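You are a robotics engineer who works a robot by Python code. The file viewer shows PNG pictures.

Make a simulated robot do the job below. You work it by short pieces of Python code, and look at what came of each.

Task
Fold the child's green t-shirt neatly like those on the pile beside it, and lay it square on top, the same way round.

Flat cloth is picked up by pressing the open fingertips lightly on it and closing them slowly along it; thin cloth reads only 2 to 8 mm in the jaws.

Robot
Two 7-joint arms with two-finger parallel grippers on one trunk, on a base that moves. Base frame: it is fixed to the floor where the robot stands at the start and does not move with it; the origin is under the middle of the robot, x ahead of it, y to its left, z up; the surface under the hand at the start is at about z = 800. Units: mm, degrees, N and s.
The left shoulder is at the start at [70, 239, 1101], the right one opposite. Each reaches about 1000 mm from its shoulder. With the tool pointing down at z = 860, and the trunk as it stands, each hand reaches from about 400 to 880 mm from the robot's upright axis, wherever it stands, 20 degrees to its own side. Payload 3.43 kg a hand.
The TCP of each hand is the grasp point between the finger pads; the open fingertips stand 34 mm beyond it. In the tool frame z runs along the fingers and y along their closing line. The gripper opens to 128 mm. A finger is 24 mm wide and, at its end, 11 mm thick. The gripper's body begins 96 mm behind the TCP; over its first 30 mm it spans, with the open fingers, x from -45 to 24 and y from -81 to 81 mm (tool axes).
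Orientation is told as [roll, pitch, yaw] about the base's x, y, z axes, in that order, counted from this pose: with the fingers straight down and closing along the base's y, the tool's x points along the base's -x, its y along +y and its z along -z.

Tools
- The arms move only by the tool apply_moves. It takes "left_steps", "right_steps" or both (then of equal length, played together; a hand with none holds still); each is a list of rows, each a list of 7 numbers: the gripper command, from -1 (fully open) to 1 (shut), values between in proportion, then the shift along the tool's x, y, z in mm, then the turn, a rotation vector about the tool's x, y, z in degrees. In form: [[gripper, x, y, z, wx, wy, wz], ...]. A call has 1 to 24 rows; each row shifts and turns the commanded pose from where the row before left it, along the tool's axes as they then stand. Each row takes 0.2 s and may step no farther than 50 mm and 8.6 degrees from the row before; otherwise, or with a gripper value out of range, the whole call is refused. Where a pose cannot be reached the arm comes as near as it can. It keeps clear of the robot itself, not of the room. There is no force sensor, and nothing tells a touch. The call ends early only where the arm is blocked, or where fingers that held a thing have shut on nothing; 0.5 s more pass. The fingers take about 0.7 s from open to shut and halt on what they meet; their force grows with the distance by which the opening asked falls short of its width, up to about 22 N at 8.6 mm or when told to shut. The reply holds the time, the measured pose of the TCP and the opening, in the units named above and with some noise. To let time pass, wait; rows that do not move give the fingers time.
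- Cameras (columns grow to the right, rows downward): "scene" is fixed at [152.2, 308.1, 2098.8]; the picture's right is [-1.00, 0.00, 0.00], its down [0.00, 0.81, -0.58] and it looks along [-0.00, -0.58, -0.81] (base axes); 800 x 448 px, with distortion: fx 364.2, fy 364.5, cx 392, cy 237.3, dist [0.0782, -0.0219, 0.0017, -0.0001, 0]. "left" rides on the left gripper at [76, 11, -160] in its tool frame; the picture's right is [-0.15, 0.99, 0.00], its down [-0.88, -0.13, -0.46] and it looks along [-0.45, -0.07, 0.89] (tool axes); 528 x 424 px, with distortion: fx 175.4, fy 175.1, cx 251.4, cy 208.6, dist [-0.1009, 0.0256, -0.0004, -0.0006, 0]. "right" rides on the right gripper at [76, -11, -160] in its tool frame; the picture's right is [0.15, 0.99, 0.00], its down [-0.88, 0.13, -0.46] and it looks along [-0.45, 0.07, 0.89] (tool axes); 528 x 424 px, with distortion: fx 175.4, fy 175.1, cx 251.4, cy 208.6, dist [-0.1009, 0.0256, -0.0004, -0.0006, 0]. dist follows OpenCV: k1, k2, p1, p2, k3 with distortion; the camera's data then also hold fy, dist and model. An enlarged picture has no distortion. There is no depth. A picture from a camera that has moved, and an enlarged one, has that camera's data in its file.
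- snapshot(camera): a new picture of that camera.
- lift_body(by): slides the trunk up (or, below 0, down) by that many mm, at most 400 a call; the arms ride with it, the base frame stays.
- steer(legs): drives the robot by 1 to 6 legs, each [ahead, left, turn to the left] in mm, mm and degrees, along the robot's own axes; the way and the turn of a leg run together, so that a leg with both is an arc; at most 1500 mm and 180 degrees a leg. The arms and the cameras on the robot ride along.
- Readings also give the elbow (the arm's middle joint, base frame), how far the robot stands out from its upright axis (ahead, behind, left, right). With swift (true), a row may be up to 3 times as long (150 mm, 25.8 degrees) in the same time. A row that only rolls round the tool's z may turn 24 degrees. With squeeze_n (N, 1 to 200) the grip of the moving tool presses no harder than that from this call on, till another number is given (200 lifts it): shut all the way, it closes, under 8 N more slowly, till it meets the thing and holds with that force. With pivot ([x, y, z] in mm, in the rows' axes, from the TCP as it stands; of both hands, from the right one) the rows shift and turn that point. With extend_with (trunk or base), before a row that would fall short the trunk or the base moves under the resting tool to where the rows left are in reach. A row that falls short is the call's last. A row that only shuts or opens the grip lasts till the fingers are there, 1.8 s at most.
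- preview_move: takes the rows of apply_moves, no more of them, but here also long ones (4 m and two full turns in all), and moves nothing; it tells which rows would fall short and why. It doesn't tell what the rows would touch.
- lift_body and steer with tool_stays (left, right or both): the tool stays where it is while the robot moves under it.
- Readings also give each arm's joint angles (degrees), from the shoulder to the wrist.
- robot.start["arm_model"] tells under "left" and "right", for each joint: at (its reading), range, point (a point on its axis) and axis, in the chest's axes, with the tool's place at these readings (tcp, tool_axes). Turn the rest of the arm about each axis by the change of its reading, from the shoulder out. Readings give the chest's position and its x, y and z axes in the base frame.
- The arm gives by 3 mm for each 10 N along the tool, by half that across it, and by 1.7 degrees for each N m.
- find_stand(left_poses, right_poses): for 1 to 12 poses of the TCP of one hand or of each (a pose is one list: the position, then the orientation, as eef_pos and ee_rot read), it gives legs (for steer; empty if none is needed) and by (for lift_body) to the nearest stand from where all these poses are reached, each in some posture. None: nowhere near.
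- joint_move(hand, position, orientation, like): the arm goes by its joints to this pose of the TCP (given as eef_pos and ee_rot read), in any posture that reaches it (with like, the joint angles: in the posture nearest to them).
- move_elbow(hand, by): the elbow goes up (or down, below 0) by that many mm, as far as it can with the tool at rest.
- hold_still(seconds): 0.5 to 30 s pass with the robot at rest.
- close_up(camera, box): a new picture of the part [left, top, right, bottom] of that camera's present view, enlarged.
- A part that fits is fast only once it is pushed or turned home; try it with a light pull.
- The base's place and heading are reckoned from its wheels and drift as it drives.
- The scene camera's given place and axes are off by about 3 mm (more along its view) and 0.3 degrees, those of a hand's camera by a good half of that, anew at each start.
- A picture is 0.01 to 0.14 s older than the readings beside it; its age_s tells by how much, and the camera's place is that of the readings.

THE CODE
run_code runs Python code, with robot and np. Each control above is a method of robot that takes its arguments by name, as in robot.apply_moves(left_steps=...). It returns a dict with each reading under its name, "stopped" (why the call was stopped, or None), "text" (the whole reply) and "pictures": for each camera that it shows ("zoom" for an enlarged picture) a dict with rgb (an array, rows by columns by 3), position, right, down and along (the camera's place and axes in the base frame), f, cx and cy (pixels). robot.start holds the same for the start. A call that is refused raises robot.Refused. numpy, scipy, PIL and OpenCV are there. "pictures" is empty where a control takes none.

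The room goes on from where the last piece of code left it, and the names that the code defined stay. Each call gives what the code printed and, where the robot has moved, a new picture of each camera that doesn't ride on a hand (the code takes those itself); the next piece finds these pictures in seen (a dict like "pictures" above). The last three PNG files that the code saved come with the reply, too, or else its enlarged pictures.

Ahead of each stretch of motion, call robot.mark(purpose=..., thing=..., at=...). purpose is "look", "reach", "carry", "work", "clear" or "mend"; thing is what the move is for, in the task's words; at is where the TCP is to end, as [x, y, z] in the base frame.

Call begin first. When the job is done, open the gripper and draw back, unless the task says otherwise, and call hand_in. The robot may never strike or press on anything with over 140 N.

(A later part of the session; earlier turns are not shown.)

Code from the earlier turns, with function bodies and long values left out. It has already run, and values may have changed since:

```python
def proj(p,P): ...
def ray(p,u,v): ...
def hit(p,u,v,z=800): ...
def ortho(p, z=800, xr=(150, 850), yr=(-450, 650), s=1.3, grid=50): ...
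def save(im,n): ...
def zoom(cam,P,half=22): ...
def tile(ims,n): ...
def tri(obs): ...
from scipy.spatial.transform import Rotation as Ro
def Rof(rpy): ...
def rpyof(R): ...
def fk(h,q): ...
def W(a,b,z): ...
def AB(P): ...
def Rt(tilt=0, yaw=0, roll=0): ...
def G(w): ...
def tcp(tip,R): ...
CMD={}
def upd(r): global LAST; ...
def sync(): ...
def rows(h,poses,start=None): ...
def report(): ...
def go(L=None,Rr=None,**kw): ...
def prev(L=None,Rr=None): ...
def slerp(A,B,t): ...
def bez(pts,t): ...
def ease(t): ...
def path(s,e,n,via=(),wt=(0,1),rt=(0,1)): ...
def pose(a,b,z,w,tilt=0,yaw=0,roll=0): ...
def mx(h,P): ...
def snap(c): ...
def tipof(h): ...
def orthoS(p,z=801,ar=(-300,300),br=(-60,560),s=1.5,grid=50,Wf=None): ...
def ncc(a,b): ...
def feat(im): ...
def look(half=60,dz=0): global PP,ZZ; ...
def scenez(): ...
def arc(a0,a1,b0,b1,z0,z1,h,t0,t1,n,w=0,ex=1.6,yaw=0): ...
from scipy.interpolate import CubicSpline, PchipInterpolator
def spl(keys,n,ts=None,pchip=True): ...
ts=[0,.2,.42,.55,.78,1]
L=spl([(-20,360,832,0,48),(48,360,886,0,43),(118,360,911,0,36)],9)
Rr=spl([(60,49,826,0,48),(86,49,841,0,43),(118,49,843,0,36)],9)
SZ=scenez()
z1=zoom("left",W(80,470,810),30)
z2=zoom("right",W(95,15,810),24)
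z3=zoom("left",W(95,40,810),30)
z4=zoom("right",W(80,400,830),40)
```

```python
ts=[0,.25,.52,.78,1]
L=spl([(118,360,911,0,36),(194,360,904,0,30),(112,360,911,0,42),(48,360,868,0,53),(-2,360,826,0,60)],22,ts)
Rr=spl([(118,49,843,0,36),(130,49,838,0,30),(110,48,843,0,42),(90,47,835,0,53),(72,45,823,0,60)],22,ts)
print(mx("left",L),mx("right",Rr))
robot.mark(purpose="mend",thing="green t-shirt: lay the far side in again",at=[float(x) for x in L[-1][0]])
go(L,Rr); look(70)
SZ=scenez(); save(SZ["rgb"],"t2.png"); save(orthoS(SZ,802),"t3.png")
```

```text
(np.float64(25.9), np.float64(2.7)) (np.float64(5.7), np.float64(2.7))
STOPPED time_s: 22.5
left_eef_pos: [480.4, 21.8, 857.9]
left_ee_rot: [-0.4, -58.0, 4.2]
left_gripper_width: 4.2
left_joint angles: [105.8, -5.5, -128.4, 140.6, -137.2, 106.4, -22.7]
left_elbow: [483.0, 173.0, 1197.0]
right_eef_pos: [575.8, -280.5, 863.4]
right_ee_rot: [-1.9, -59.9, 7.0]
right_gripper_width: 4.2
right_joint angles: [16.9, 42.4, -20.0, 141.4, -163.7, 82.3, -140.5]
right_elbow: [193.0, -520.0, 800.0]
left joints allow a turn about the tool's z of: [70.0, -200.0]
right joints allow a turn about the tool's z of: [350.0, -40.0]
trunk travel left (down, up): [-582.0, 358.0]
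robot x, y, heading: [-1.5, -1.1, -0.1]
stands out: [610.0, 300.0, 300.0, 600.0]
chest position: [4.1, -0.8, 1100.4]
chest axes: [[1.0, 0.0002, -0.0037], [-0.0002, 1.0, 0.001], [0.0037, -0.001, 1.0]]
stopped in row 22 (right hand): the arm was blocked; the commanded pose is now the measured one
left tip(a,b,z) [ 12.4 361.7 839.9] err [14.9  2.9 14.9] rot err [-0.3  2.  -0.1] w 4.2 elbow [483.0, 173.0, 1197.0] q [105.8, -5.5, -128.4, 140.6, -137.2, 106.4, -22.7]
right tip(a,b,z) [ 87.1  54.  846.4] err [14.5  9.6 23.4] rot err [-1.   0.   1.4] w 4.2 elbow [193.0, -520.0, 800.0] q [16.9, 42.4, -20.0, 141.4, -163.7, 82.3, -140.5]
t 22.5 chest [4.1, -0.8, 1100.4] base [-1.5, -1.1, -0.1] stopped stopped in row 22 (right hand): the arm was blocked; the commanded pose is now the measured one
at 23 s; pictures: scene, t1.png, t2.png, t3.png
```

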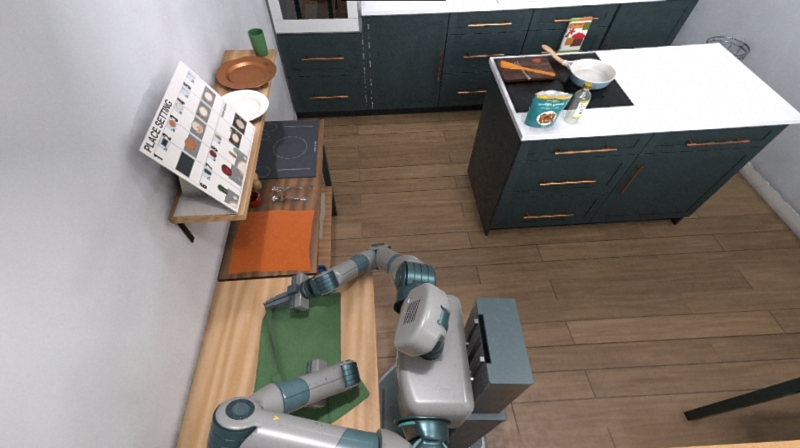

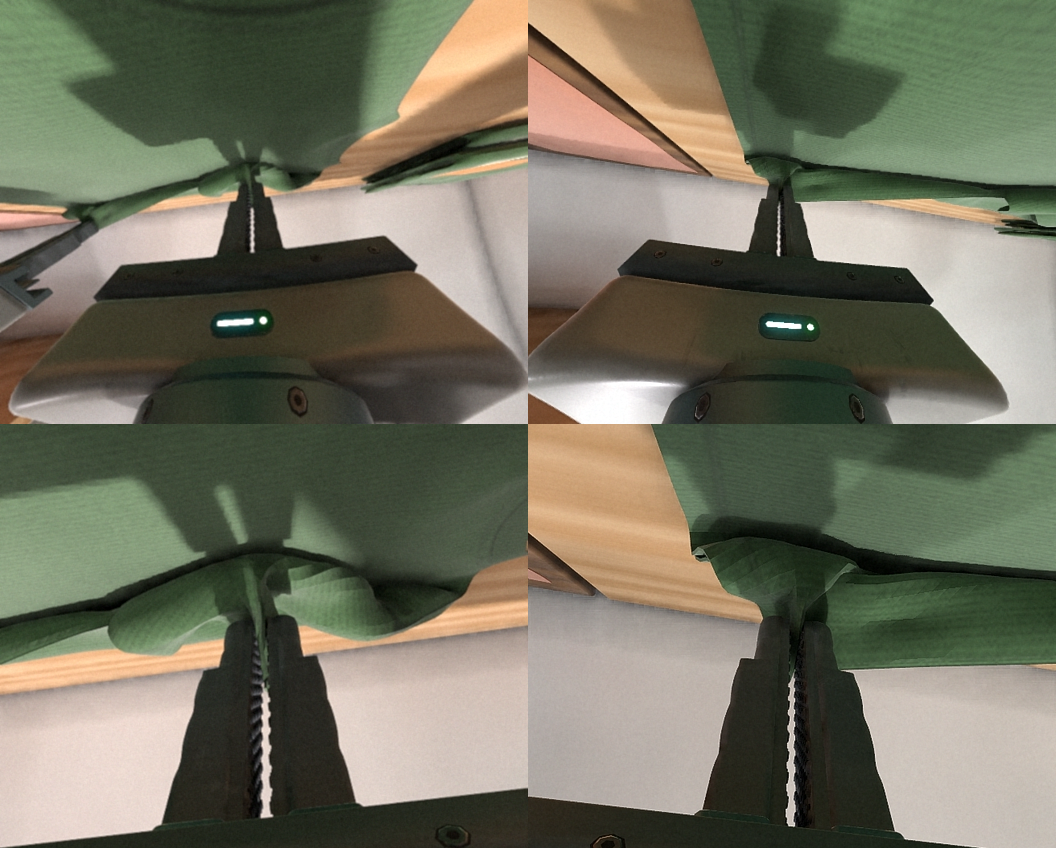

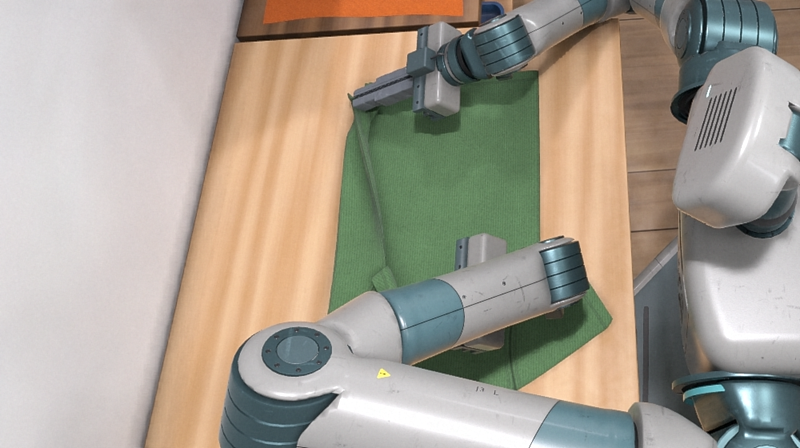

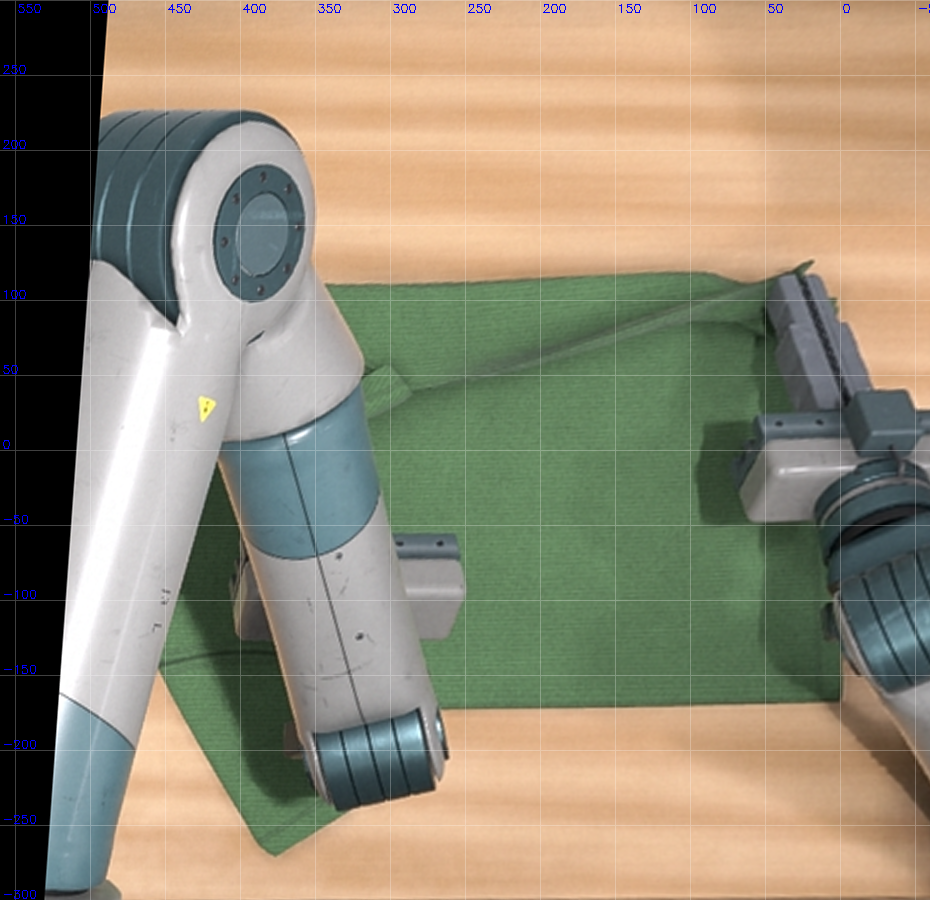

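```python
sync(); CMD["left"]=(CMD["left"][0],CMD["left"][1],0); CMD["right"]=(CMD["right"][0],CMD["right"][1],0)
from scipy.optimize import least_squares
def chest():
    return np.array(LAST["chest position"]),np.array(LAST["chest axes"]).T
def fkw(h,q,ch=None):
    c,A=ch or chest(); p,R,pts=fk(h,q); return c+A@p,A@R,pts@A.T+c
def ik(h,P,q0,ez=None,ch=None):
    def f(q):
        p,R,pts=fkw(h,q,ch)
        e=np.r_[p-P[0],Ro.from_matrix(R@P[1].T).as_rotvec()*300]
        return np.r_[e,(pts[3,2]-ez)*0.3,(q-q0)*0.001] if ez is not None else np.r_[e,(q-q0)*0.02]
    s=least_squares(f,np.array(q0,float)); p,R,pts=fkw(h,s.x,ch)
    return s.x,np.linalg.norm(s.fun[:6]),pts
q0=np.array(LAST["right_joint angles"])
for tilt in (60,52,45,40):
    q=q0.copy(); print("tilt",tilt)
    for ez in (800,850,900,950,1000,1050,1100,1150):
        q,e,pts=ik("right",pose(78,50,838,0,tilt),q,ez); print("  ",q.round(),round(e,1),pts[3].round())
a=robot.close_up(camera="scene",box=[280,200,440,300])["pictures"]["zoom"]; save(a["rgb"],"t2.png")
```

```text
tilt 60
   [  15.   43.  -20.  142. -165.   81. -138.] 0.0 [ 181. -525.  800.]
   [  21.   52.  -31.  142. -167.   78. -127.] 0.0 [ 194. -565.  850.]
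   [  30.   58.  -44.  142. -168.   76. -117.] 0.0 [ 211. -592.  900.]
   [  42.   63.  -61.  142. -170.   74. -107.] 0.0 [ 229. -609.  950.]
   [  59.   66.  -81.  142. -172.   73.  -97.] 0.0 [ 249. -616. 1000.]
   [  78.   65. -104.  142. -175.   72.  -88.] 0.0 [ 271. -615. 1050.]
   [  94.   62. -124.  142. -177.   71.  -77.] 0.0 [ 295. -605. 1100.]
   [ 107.   56. -141.  142. -180.   71.  -67.] 0.0 [ 321. -584. 1150.]
tilt 52
   [  21.   40.  -18.  140. -156.   92. -142.] 0.0 [ 216. -509.  800.]
   [  26.   49.  -29.  140. -155.   87. -131.] 0.0 [ 224. -552.  850.]
   [  34.   56.  -41.  140. -155.   83. -122.] 0.0 [ 234. -582.  900.]
   [  45.   61.  -55.  140. -156.   79. -113.] 0.0 [ 245. -601.  950.]
   [  59.   64.  -74.  140. -157.   76. -105.] 0.0 [ 259. -612. 1000.]
   [  77.   65.  -95.  140. -158.   72.  -96.] 0.0 [ 274. -614. 1050.]
   [  93.   63. -115.  140. -161.   69.  -87.] 0.0 [ 290. -608. 1100.]
   [ 107.   59. -132.  140. -164.   66.  -77.] 0.0 [ 308. -593. 1150.]
tilt 45
   [  26.   37.  -16.  138. -150.  102. -145.] 0.0 [ 248. -489.  800.]
   [  30.   46.  -27.  138. -147.   96. -134.] 0.0 [ 251. -538.  850.]
   [  37.   53.  -38.  138. -145.   90. -125.] 0.0 [ 256. -570.  900.]
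   [  47.   59.  -52.  138. -145.   84. -118.] 0.0 [ 263. -592.  950.]
   [  60.   62.  -69.  138. -145.   79. -110.] 0.0 [ 271. -605. 1000.]
   [  76.   64.  -88.  138. -145.   74. -103.] 0.0 [ 281. -610. 1050.]
   [  92.   63. -108.  138. -147.   69.  -95.] 0.0 [ 293. -607. 1100.]
   [ 106.   60. -125.  138. -149.   64.  -87.] 0.0 [ 305. -595. 1150.]
tilt 40
   [  29.   34.  -15.  135. -147.  109. -147.] 0.0 [ 271. -471.  800.]
   [  33.   44.  -25.  135. -142.  101. -136.] 0.0 [ 270. -525.  850.]
   [  40.   51.  -37.  135. -140.   95. -128.] 0.0 [ 272. -561.  900.]
   [  49.   57.  -50.  135. -138.   88. -120.] 0.0 [ 277. -584.  950.]
   [  61.   61.  -66.  135. -137.   82. -114.] 0.0 [ 282. -599. 1000.]
   [  76.   63.  -84.  135. -137.   76. -107.] 0.0 [ 289. -605. 1050.]
   [  92.   62. -103.  135. -137.   70. -100.] 0.0 [ 297. -604. 1100.]
   [ 106.   60. -121.  135. -139.   64.  -93.] 0.0 [ 307. -594. 1150.]
at 23 s; pictures: t2.png
```

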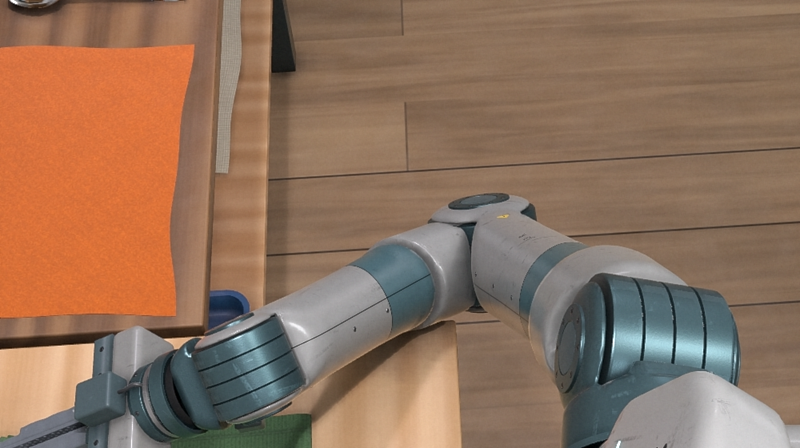

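```python
def tabledist(P):
    a,b,z=AB(P); da=max(-308-a,0); db=max(-88-b,0); dz=max(z-800,0); return np.sqrt(da*da+db*db+dz*dz)
print(AB([224,-447,800]))
def fclear(pts,q=None):
    # forearm axis runs through joint-5 point to the wrist
    w=pts[5]; d=(pts[4]-w); d/=np.linalg.norm(d)
    return round(min(tabledist(w+d*s) for s in np.linspace(0,335,40)),1),round(tabledist(pts[3]),1)
print("now",fclear(fkw("right",q0)[2]))
c,A=chest(); cur=CMD["right"]
for nm,P,ch in [("tilt54",pose(84,52,846,0,54),None),("tilt50",pose(80,50,842,0,50),None),("tilt46",pose(76,48,838,0,46),None),
                ("trunk+60",cur,(c+[0,0,60],A)),("back130",cur,(c+[-130,0,0],A))]:
    q,e,pts=ik("right",P,q0,None,ch); print(nm,q.round(),round(e,1),pts[3].round(),fclear(pts))
print(prev(None,[pose(84,52,846,0,54)]))
```

```text
[-304.87754262  -87.9470523   800.        ]
now (np.float64(43.3), np.float64(77.5))
tilt54 [  22.   42.  -20.  140. -158.   90. -140.] 0.0 [ 219. -516.  808.] (np.float64(51.8), np.float64(69.3))
tilt50 [  24.   42.  -20.  139. -153.   94. -140.] 0.0 [ 231. -517.  815.] (np.float64(59.0), np.float64(71.6))
tilt46 [  26.   42.  -21.  138. -149.   98. -139.] 0.0 [ 242. -516.  821.] (np.float64(65.1), np.float64(73.7))
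trunk+60 [   9.   41.  -21.  136. -170.   72. -141.] 0.0 [ 153. -514.  841.] (np.float64(61.7), np.float64(103.0))
back130 [  30.   36.  -24.  119. -161.   74. -148.] 0.0 [ 145. -479.  809.] (np.float64(31.7), np.float64(82.9))
every row is in reach
at 23 s; pictures: scene
```

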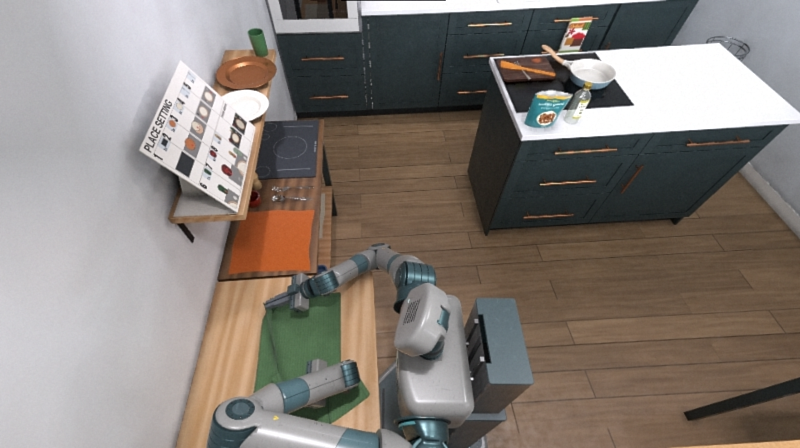

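```python
e=pose(82,50,842,0,49)
robot.mark(purpose="mend",thing="right forearm clear of the table's corner",at=[float(x) for x in e[0]])
go(None,path(CMD["right"],e,4))
if not LAST["stopped"]:
    r=robot.move_elbow(hand="right",by=float(1090-LAST["right_elbow"][2])); upd(r); report()
```

```text
left tip(a,b,z) [ 12.3 360.7 841.1] err [-0.1 -1.   1.2] rot err [ 0.1  0.  -0.1] w 4.2 elbow [484.0, 173.0, 1197.0] q [105.8, -5.5, -128.3, 140.7, -137.2, 106.4, -22.9]
right tip(a,b,z) [ 80.9  49.9 842.3] err [-0.9 -0.4  0.4] rot err [0.2 0.3 0.3] w 4.2 elbow [237.0, -516.0, 818.0] q [25.1, 41.7, -20.2, 139.4, -151.6, 95.5, -139.6]
t 24.3 chest [3.7, -1.7, 1101.1] base [-1.5, -1.4, -0.1] stopped None
left tip(a,b,z) [ 12.3 360.8 840.9] err [-0.1 -0.9  1. ] rot err [ 0.1 -0.1 -0.1] w 4.2 elbow [484.0, 173.0, 1197.0] q [105.6, -5.5, -128.5, 140.6, -137.4, 106.5, -22.8]
right tip(a,b,z) [ 81.2  50.1 841.8] err [-0.7 -0.2 -0.1] rot err [0.2 0.3 0.3] w 4.2 elbow [286.0, -611.0, 1086.0] q [87.7, 64.0, -104.1, 139.3, -152.7, 70.1, -94.2]
t 27.4 chest [3.8, -1.9, 1102.6] base [-1.5, -1.4, -0.1] stopped None
at 27 s; pictures: scene
```

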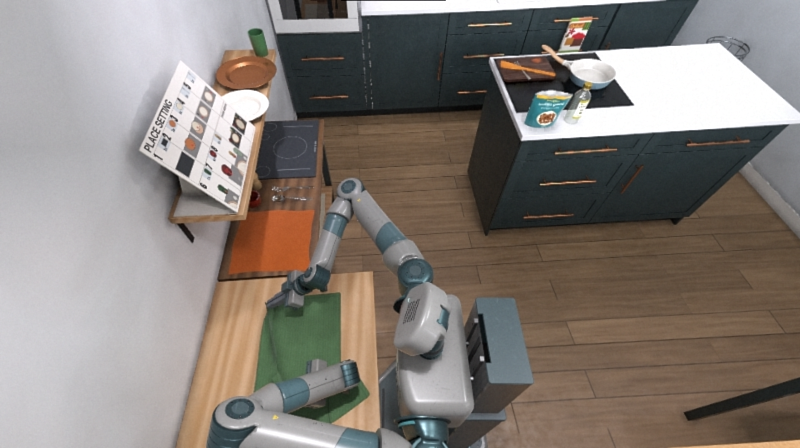

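```python
eL=pose(-2,360,832,0,58); eR=pose(66,46,828,0,49)
robot.mark(purpose="work",thing="green t-shirt: lay the far side down",at=[float(x) for x in eL[0]])
L=path(CMD["left"],eL,4); Rr=path(CMD["right"],eR,4)
L+=[pose(-2-d,360,832,w,58) for d,w in ((1,15),(3,30),(5,44))]
Rr+=[pose(66-d,46-d,828,w,49) for d,w in ((1,15),(3,30),(5,44))]
go(L,Rr); look(70)
SZ=scenez(); save(SZ["rgb"],"t2.png"); save(orthoS(SZ,802),"t3.png")
```

```text
left tip(a,b,z) [ -7.4 359.1 833.1] err [-0.3 -0.9  1.2] rot err [-0.   0.1 -0. ] w 43.7 elbow [484.0, 155.0, 1181.0] q [103.4, -8.0, -128.2, 141.6, -135.9, 109.9, -20.0]
right tip(a,b,z) [ 59.9  41.  828.5] err [-1.  -0.4  0.6] rot err [0.4 0.3 0.3] w 44.1 elbow [266.0, -621.0, 1078.0] q [85.2, 66.8, -104.9, 141.6, -156.2, 69.7, -93.6]
t 29.2 chest [3.6, -2.1, 1102.6] base [-1.5, -1.4, -0.1] stopped None
at 29 s; pictures: scene, t1.png, t2.png, t3.png
```

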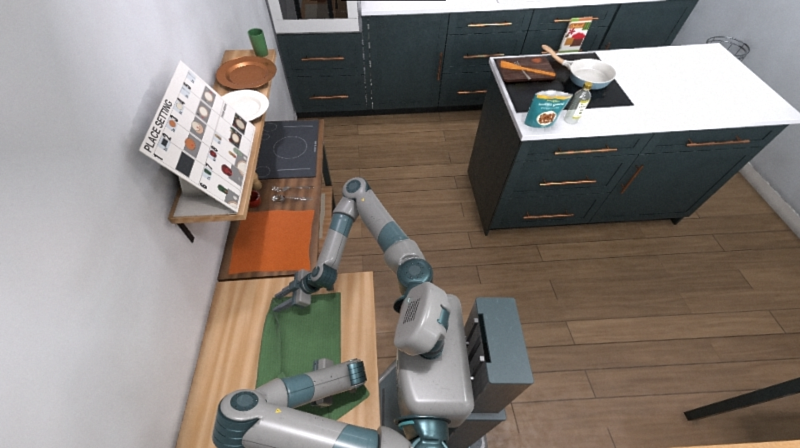

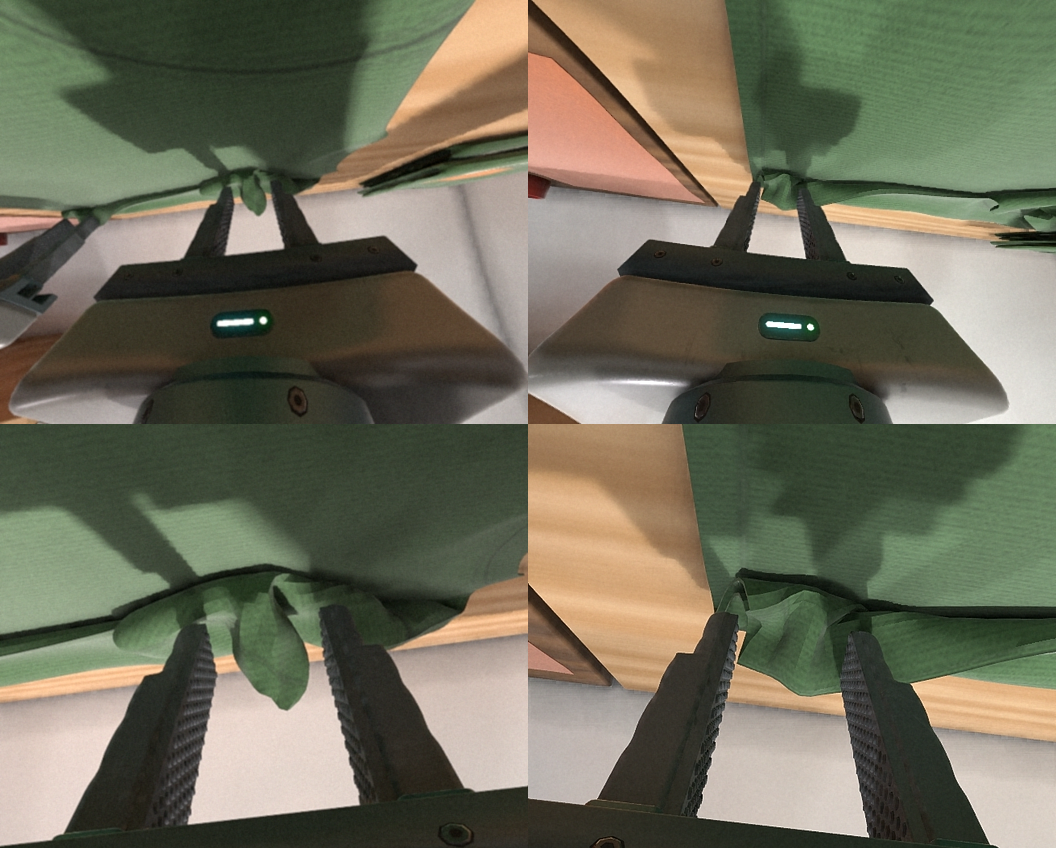

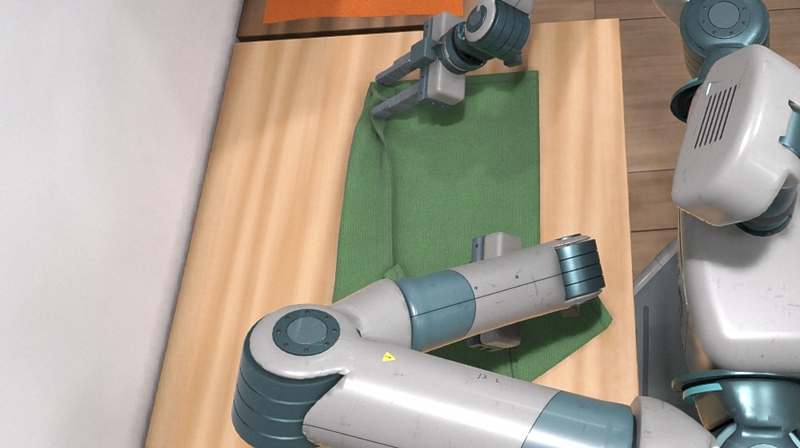

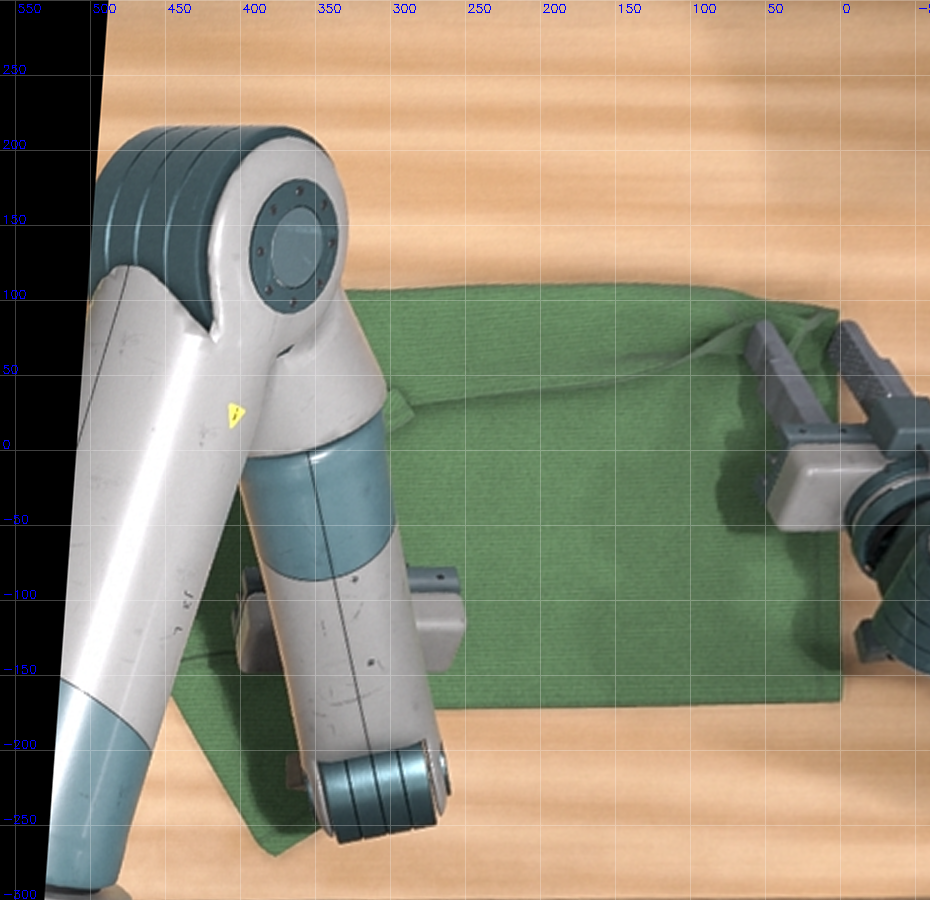

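```python
robot.mark(purpose="clear",thing="green t-shirt: far side",at=[float(x) for x in CMD["left"][0]+np.array([-85,0,0])])
r=robot.steer(legs=[[-85,0,0]]); upd(r); sync()
CMD["left"]=CMD["left"][:2]+(44,); CMD["right"]=CMD["right"][:2]+(44,)
report()
PP={c:snap(c) for c in ("left","right")}
z1=zoom("left",W(-10,360,815),55); z2=zoom("right",W(60,50,815),40)
save(tile([PP["left"]["rgb"],PP["right"]["rgb"],z1["rgb"],z2["rgb"]],2),"t1.png")
SZ=scenez(); save(SZ["rgb"],"t2.png"); save(orthoS(SZ,802),"t3.png")
```

```text
left tip(a,b,z) [-37.1 361.5 833.1] err [0. 0. 0.] rot err [0. 0. 0.] w 43.7 elbow [454.0, 155.0, 1181.0] q [103.4, -7.9, -128.2, 141.6, -136.0, 109.9, -20.0]
right tip(a,b,z) [ 30.1  43.2 828.4] err [0. 0. 0.] rot err [0. 0. 0.] w 44.1 elbow [237.0, -621.0, 1078.0] q [85.2, 66.8, -104.9, 141.6, -156.2, 69.7, -93.6]
t 32.1 chest [-26.3, -2.2, 1102.6] base [-30.8, 0.4, -0.2] stopped stopped in leg 1: the robot was blocked (the scanner: something stands in the base's way); the commanded pose is now the measured one
at 32 s; pictures: scene, t1.png, t2.png, t3.png
```

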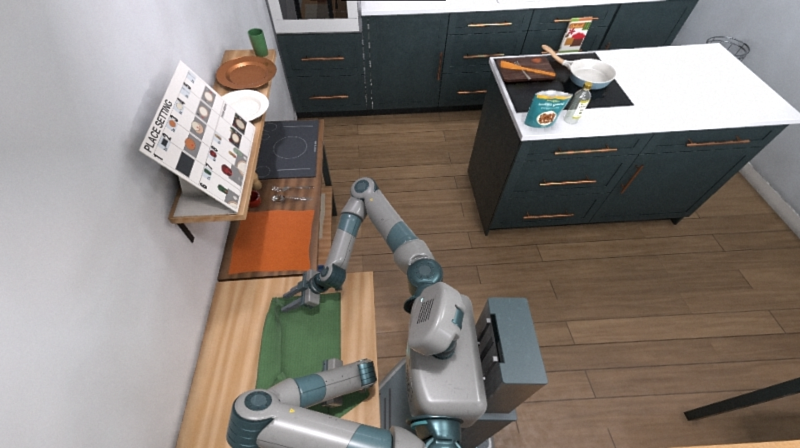

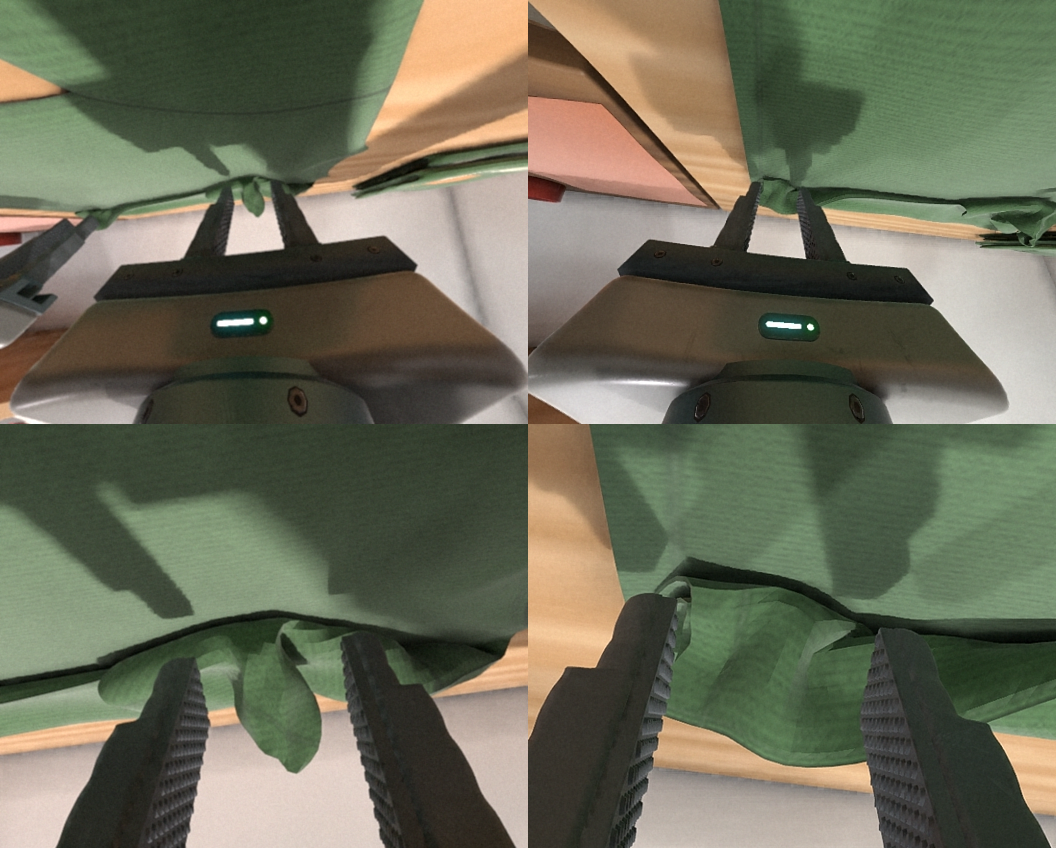

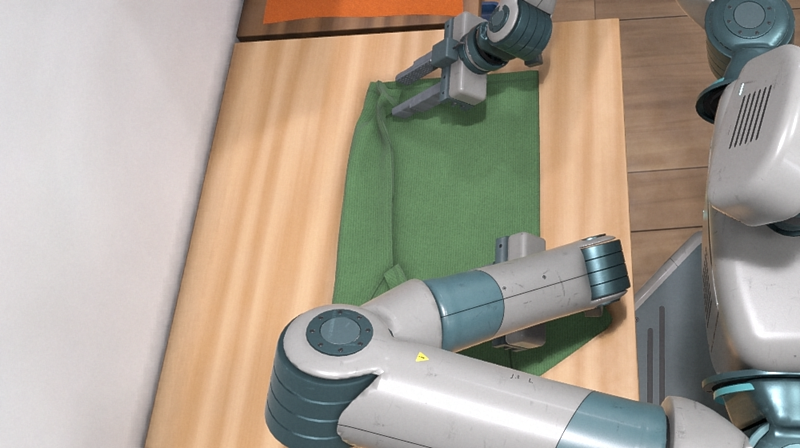

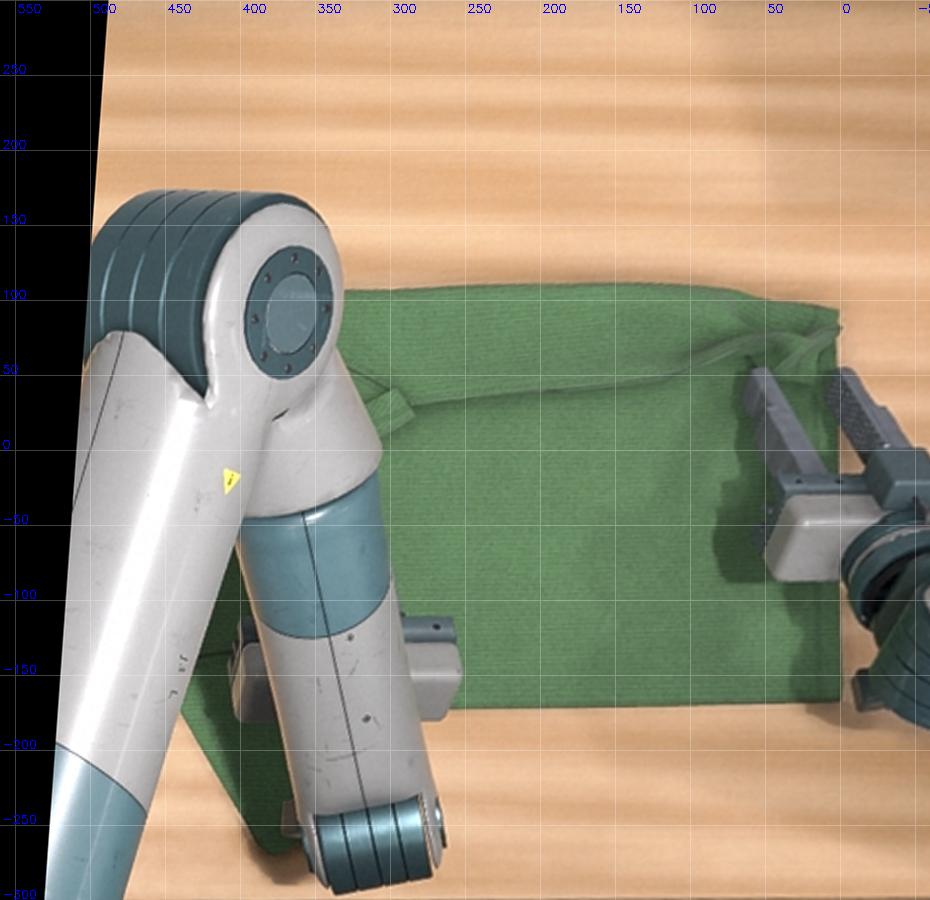

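```python
a=robot.close_up(camera="scene",box=[360,300,620,448])["pictures"]["zoom"]; save(a["rgb"],"t2.png")
b=robot.close_up(camera="scene",box=[540,300,800,448])["pictures"]["zoom"]; save(b["rgb"],"t3.png")
save(ortho(snap("scene"),0,(-1500,600),(-900,500),0.5,100),"t1.png")
print(LAST["text"])
```

```text
time_s: 32.1
left_eef_pos: [431.0, 18.0, 851.2]
left_ee_rot: [0.0, -57.9, 4.0]
left_gripper_width: 43.7
left_joint angles: [103.4, -7.9, -128.2, 141.6, -136.0, 109.9, -20.0]
left_elbow: [454.0, 155.0, 1181.0]
right_eef_pos: [523.6, -294.9, 850.8]
right_ee_rot: [0.7, -48.7, 3.8]
right_gripper_width: 44.1
right_joint angles: [85.2, 66.8, -104.9, 141.6, -156.2, 69.7, -93.6]
right_elbow: [237.0, -621.0, 1078.0]
trunk travel left (down, up): [-583.0, 357.0]
robot x, y, heading: [-30.8, 0.4, -0.2]
stands out: [590.0, 300.0, 300.0, 690.0]
chest position: [-26.3, -2.2, 1102.6]
chest axes: [[1.0, 0.0004, -0.0033], [-0.0004, 1.0, 0.0018], [0.0033, -0.0018, 1.0]]
stopped in leg 1: the robot was blocked (the scanner: something stands in the base's way); the commanded pose is now the measured one
at 32 s; pictures: t2.png, t3.png, t1.png
```

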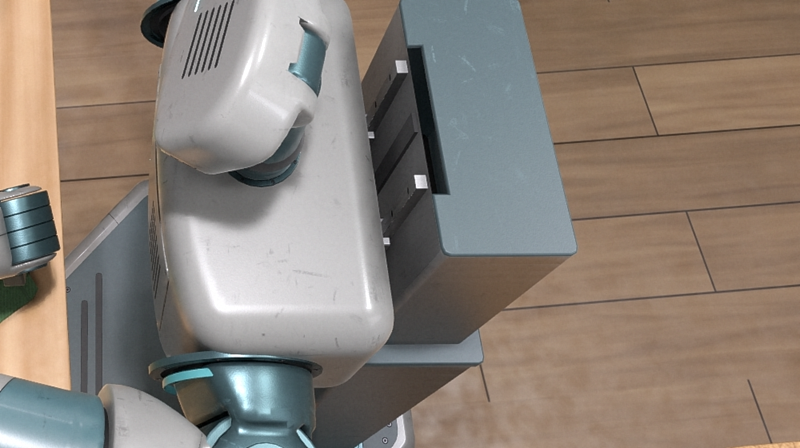

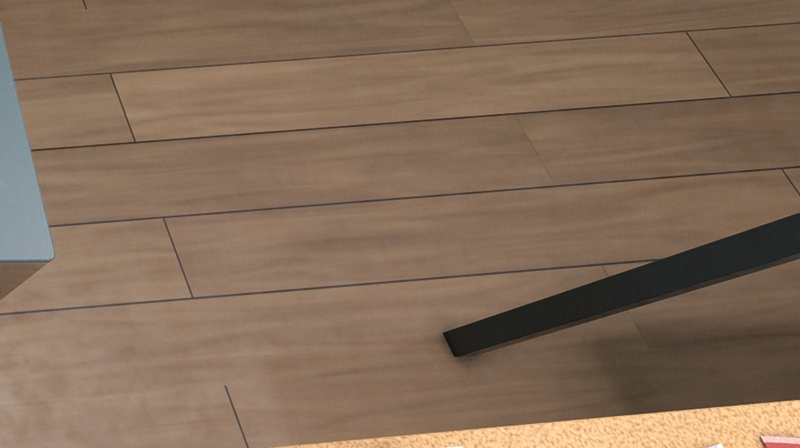

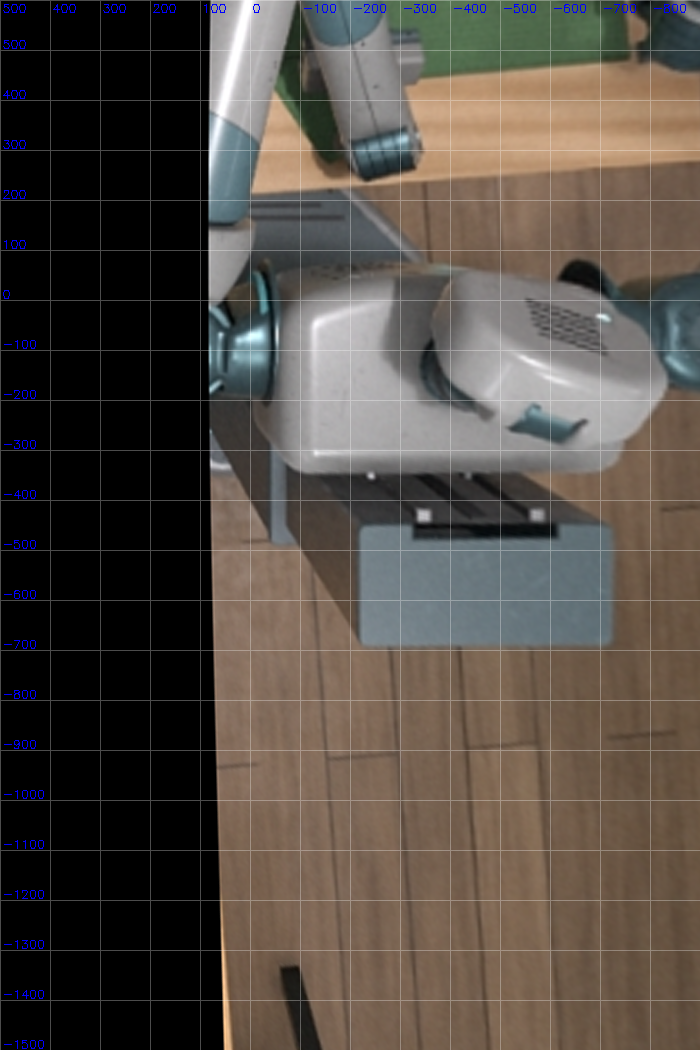

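```python
z3=zoom("right",W(0,360,825),40); z4=zoom("left",W(60,40,820),30)
z5=robot.close_up(camera="scene",box=[250,285,320,345])["pictures"]["zoom"]
save(tile([z1["rgb"],z2["rgb"],z3["rgb"],z4["rgb"]],2),"t1.png"); save(z5["rgb"],"t2.png")
```

```text
at 32 s; pictures: t1.png, t2.png
```

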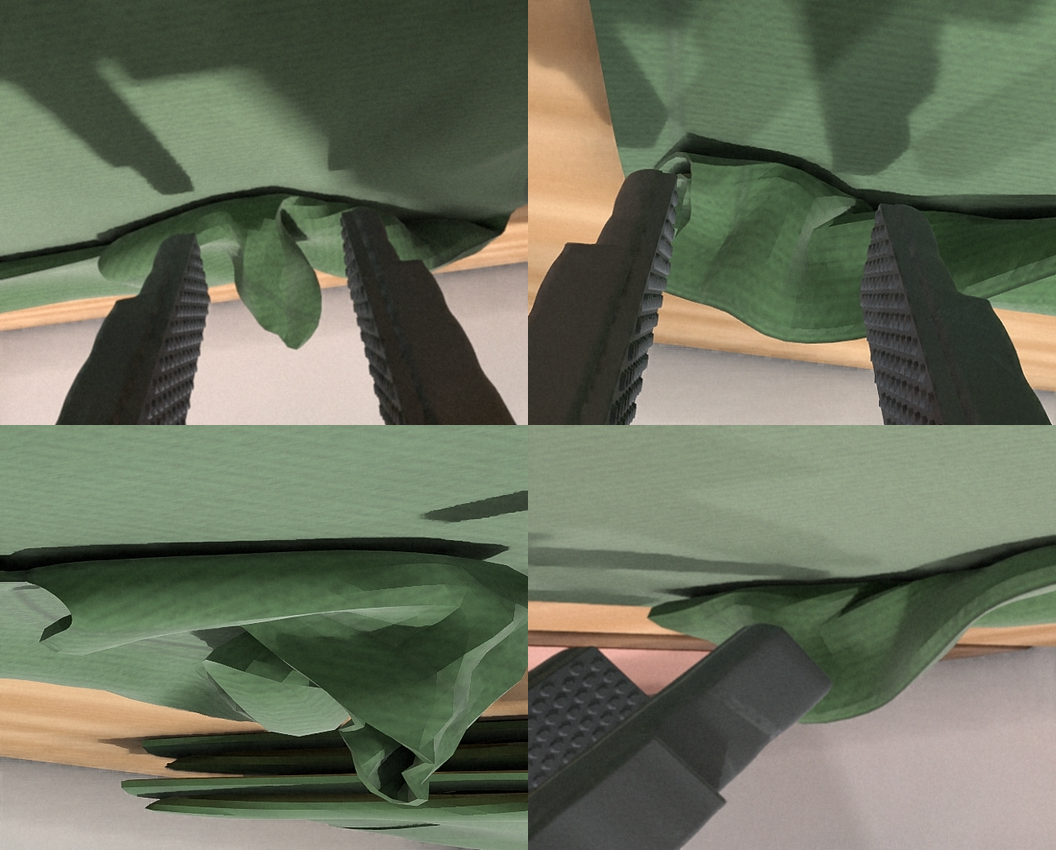

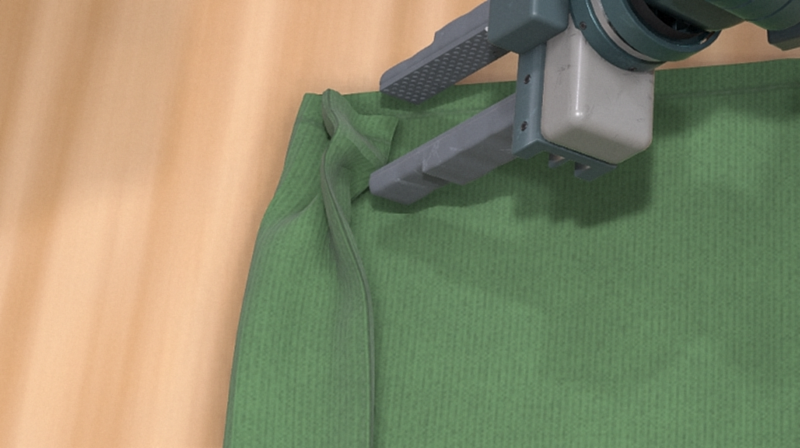

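```python
def T(*o): X,e=tri(list(o)); return AB(X).round(1),e
print("sleeve tip",T((z1,293,348),(z3,405,805-425)))
print("sleeve inner bend",AB(hit(z1,275,195,808)).round(1), AB(hit(z3,440,558-425,808)).round(1))
print("cuff corner",T((z1,100,270),(z3,45,642-425)))
print("hem top",T((z2,805-528,341),(z4,825-528,723-425)))
print("hem inner bend",T((z2,690-528,153),(z4,652-528,610-425)),AB(hit(z2,690-528,135,802)).round(1))
for z in (802,815,830): print(z,[AB(hit(z5,u,v,z)).round() for u,v in ((305,94),(330,91),(398,118),(322,180),(372,300),(262,230))])
```

```text
sleeve tip (array([  7.8, 362.8, 862.7]), [1.03, 1.03])
sleeve inner bend [-14.9 364.2 808. ] [-10.6 356.5 808. ]
cuff corner (array([ 17.6, 288.7, 825.2]), [5.59, 5.59])
hem top (array([ 53. ,  55.1, 848.9]), [0.61, 0.61])
hem inner bend (array([ 35.6,  21.4, 811. ]), [0.45, 0.45]) [ 46.3  20.5 802. ]
802 [array([ 93.,   2., 802.]), array([ 80.,   1., 802.]), array([ 43.,  19., 802.]), array([ 79.,  51., 802.]), array([ 47., 118., 802.]), array([106.,  76., 802.])]
815 [array([ 89.,   8., 815.]), array([ 76.,   8., 815.]), array([ 40.,  25., 815.]), array([ 75.,  57., 815.]), array([ 43., 123., 815.]), array([101.,  82., 815.])]
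830 [array([ 84.,  16., 830.]), array([ 71.,  15., 830.]), array([ 35.,  33., 830.]), array([ 70.,  64., 830.]), array([ 39., 130., 830.]), array([ 96.,  89., 830.])]
at 32 s; pictures: none, as the robot has not moved
```

```python
ts=[0,.17,.34,.5,.72,1]
L=spl([(-37,361.5,833,44,58),(-22,362,876,30,46),(34,363,878,14,33),(46,363,834,12,30),(-10,363,819,12,32),(-82,363,815,12,33)],24,ts)
Rr=spl([(30,43,828,44,49),(36,42,864,38,42),(84,40,864,30,33),(96,38,832,28,30),(55,38,820,28,32),(-2,38,815,28,33)],24,ts)
print(mx("left",L),mx("right",Rr),prev(L,Rr))
robot.mark(purpose="work",thing="green t-shirt: stroke the far flap flat",at=[float(x) for x in L[-1][0]])
go(L,Rr)
PP={c:snap(c) for c in ("left","right")}
z1=zoom("right",W(-20,360,810),50); z2=zoom("left",W(40,50,810),40)
save(tile([PP["left"]["rgb"],PP["right"]["rgb"],z1["rgb"],z2["rgb"]],2),"t1.png")
SZ=scenez(); save(SZ["rgb"],"t2.png"); save(orthoS(SZ,802),"t3.png")
```

```text
(np.float64(18.8), np.float64(3.8)) (np.float64(16.5), np.float64(2.5)) every row is in reach
left tip(a,b,z) [-82.2 363.4 815.2] err [-0.1  0.4  0.3] rot err [-0.2  0.3  0.2] w 11.0 elbow [451.0, 225.0, 1227.0] q [109.0, 1.9, -118.8, 141.3, -119.9, 84.9, -31.8]
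right tip(a,b,z) [ -1.5  37.9 815.4] err [ 0.5 -0.1  0.4] rot err [ 0.1  0.1 -0.1] w 28.1 elbow [243.0, -618.0, 1102.0] q [92.1, 66.0, -104.8, 139.0, -131.9, 71.5, -102.2]
t 37.6 chest [-26.2, -1.8, 1102.6] base [-30.8, 0.4, -0.2] stopped None
at 38 s; pictures: scene, t1.png, t2.png, t3.png
```

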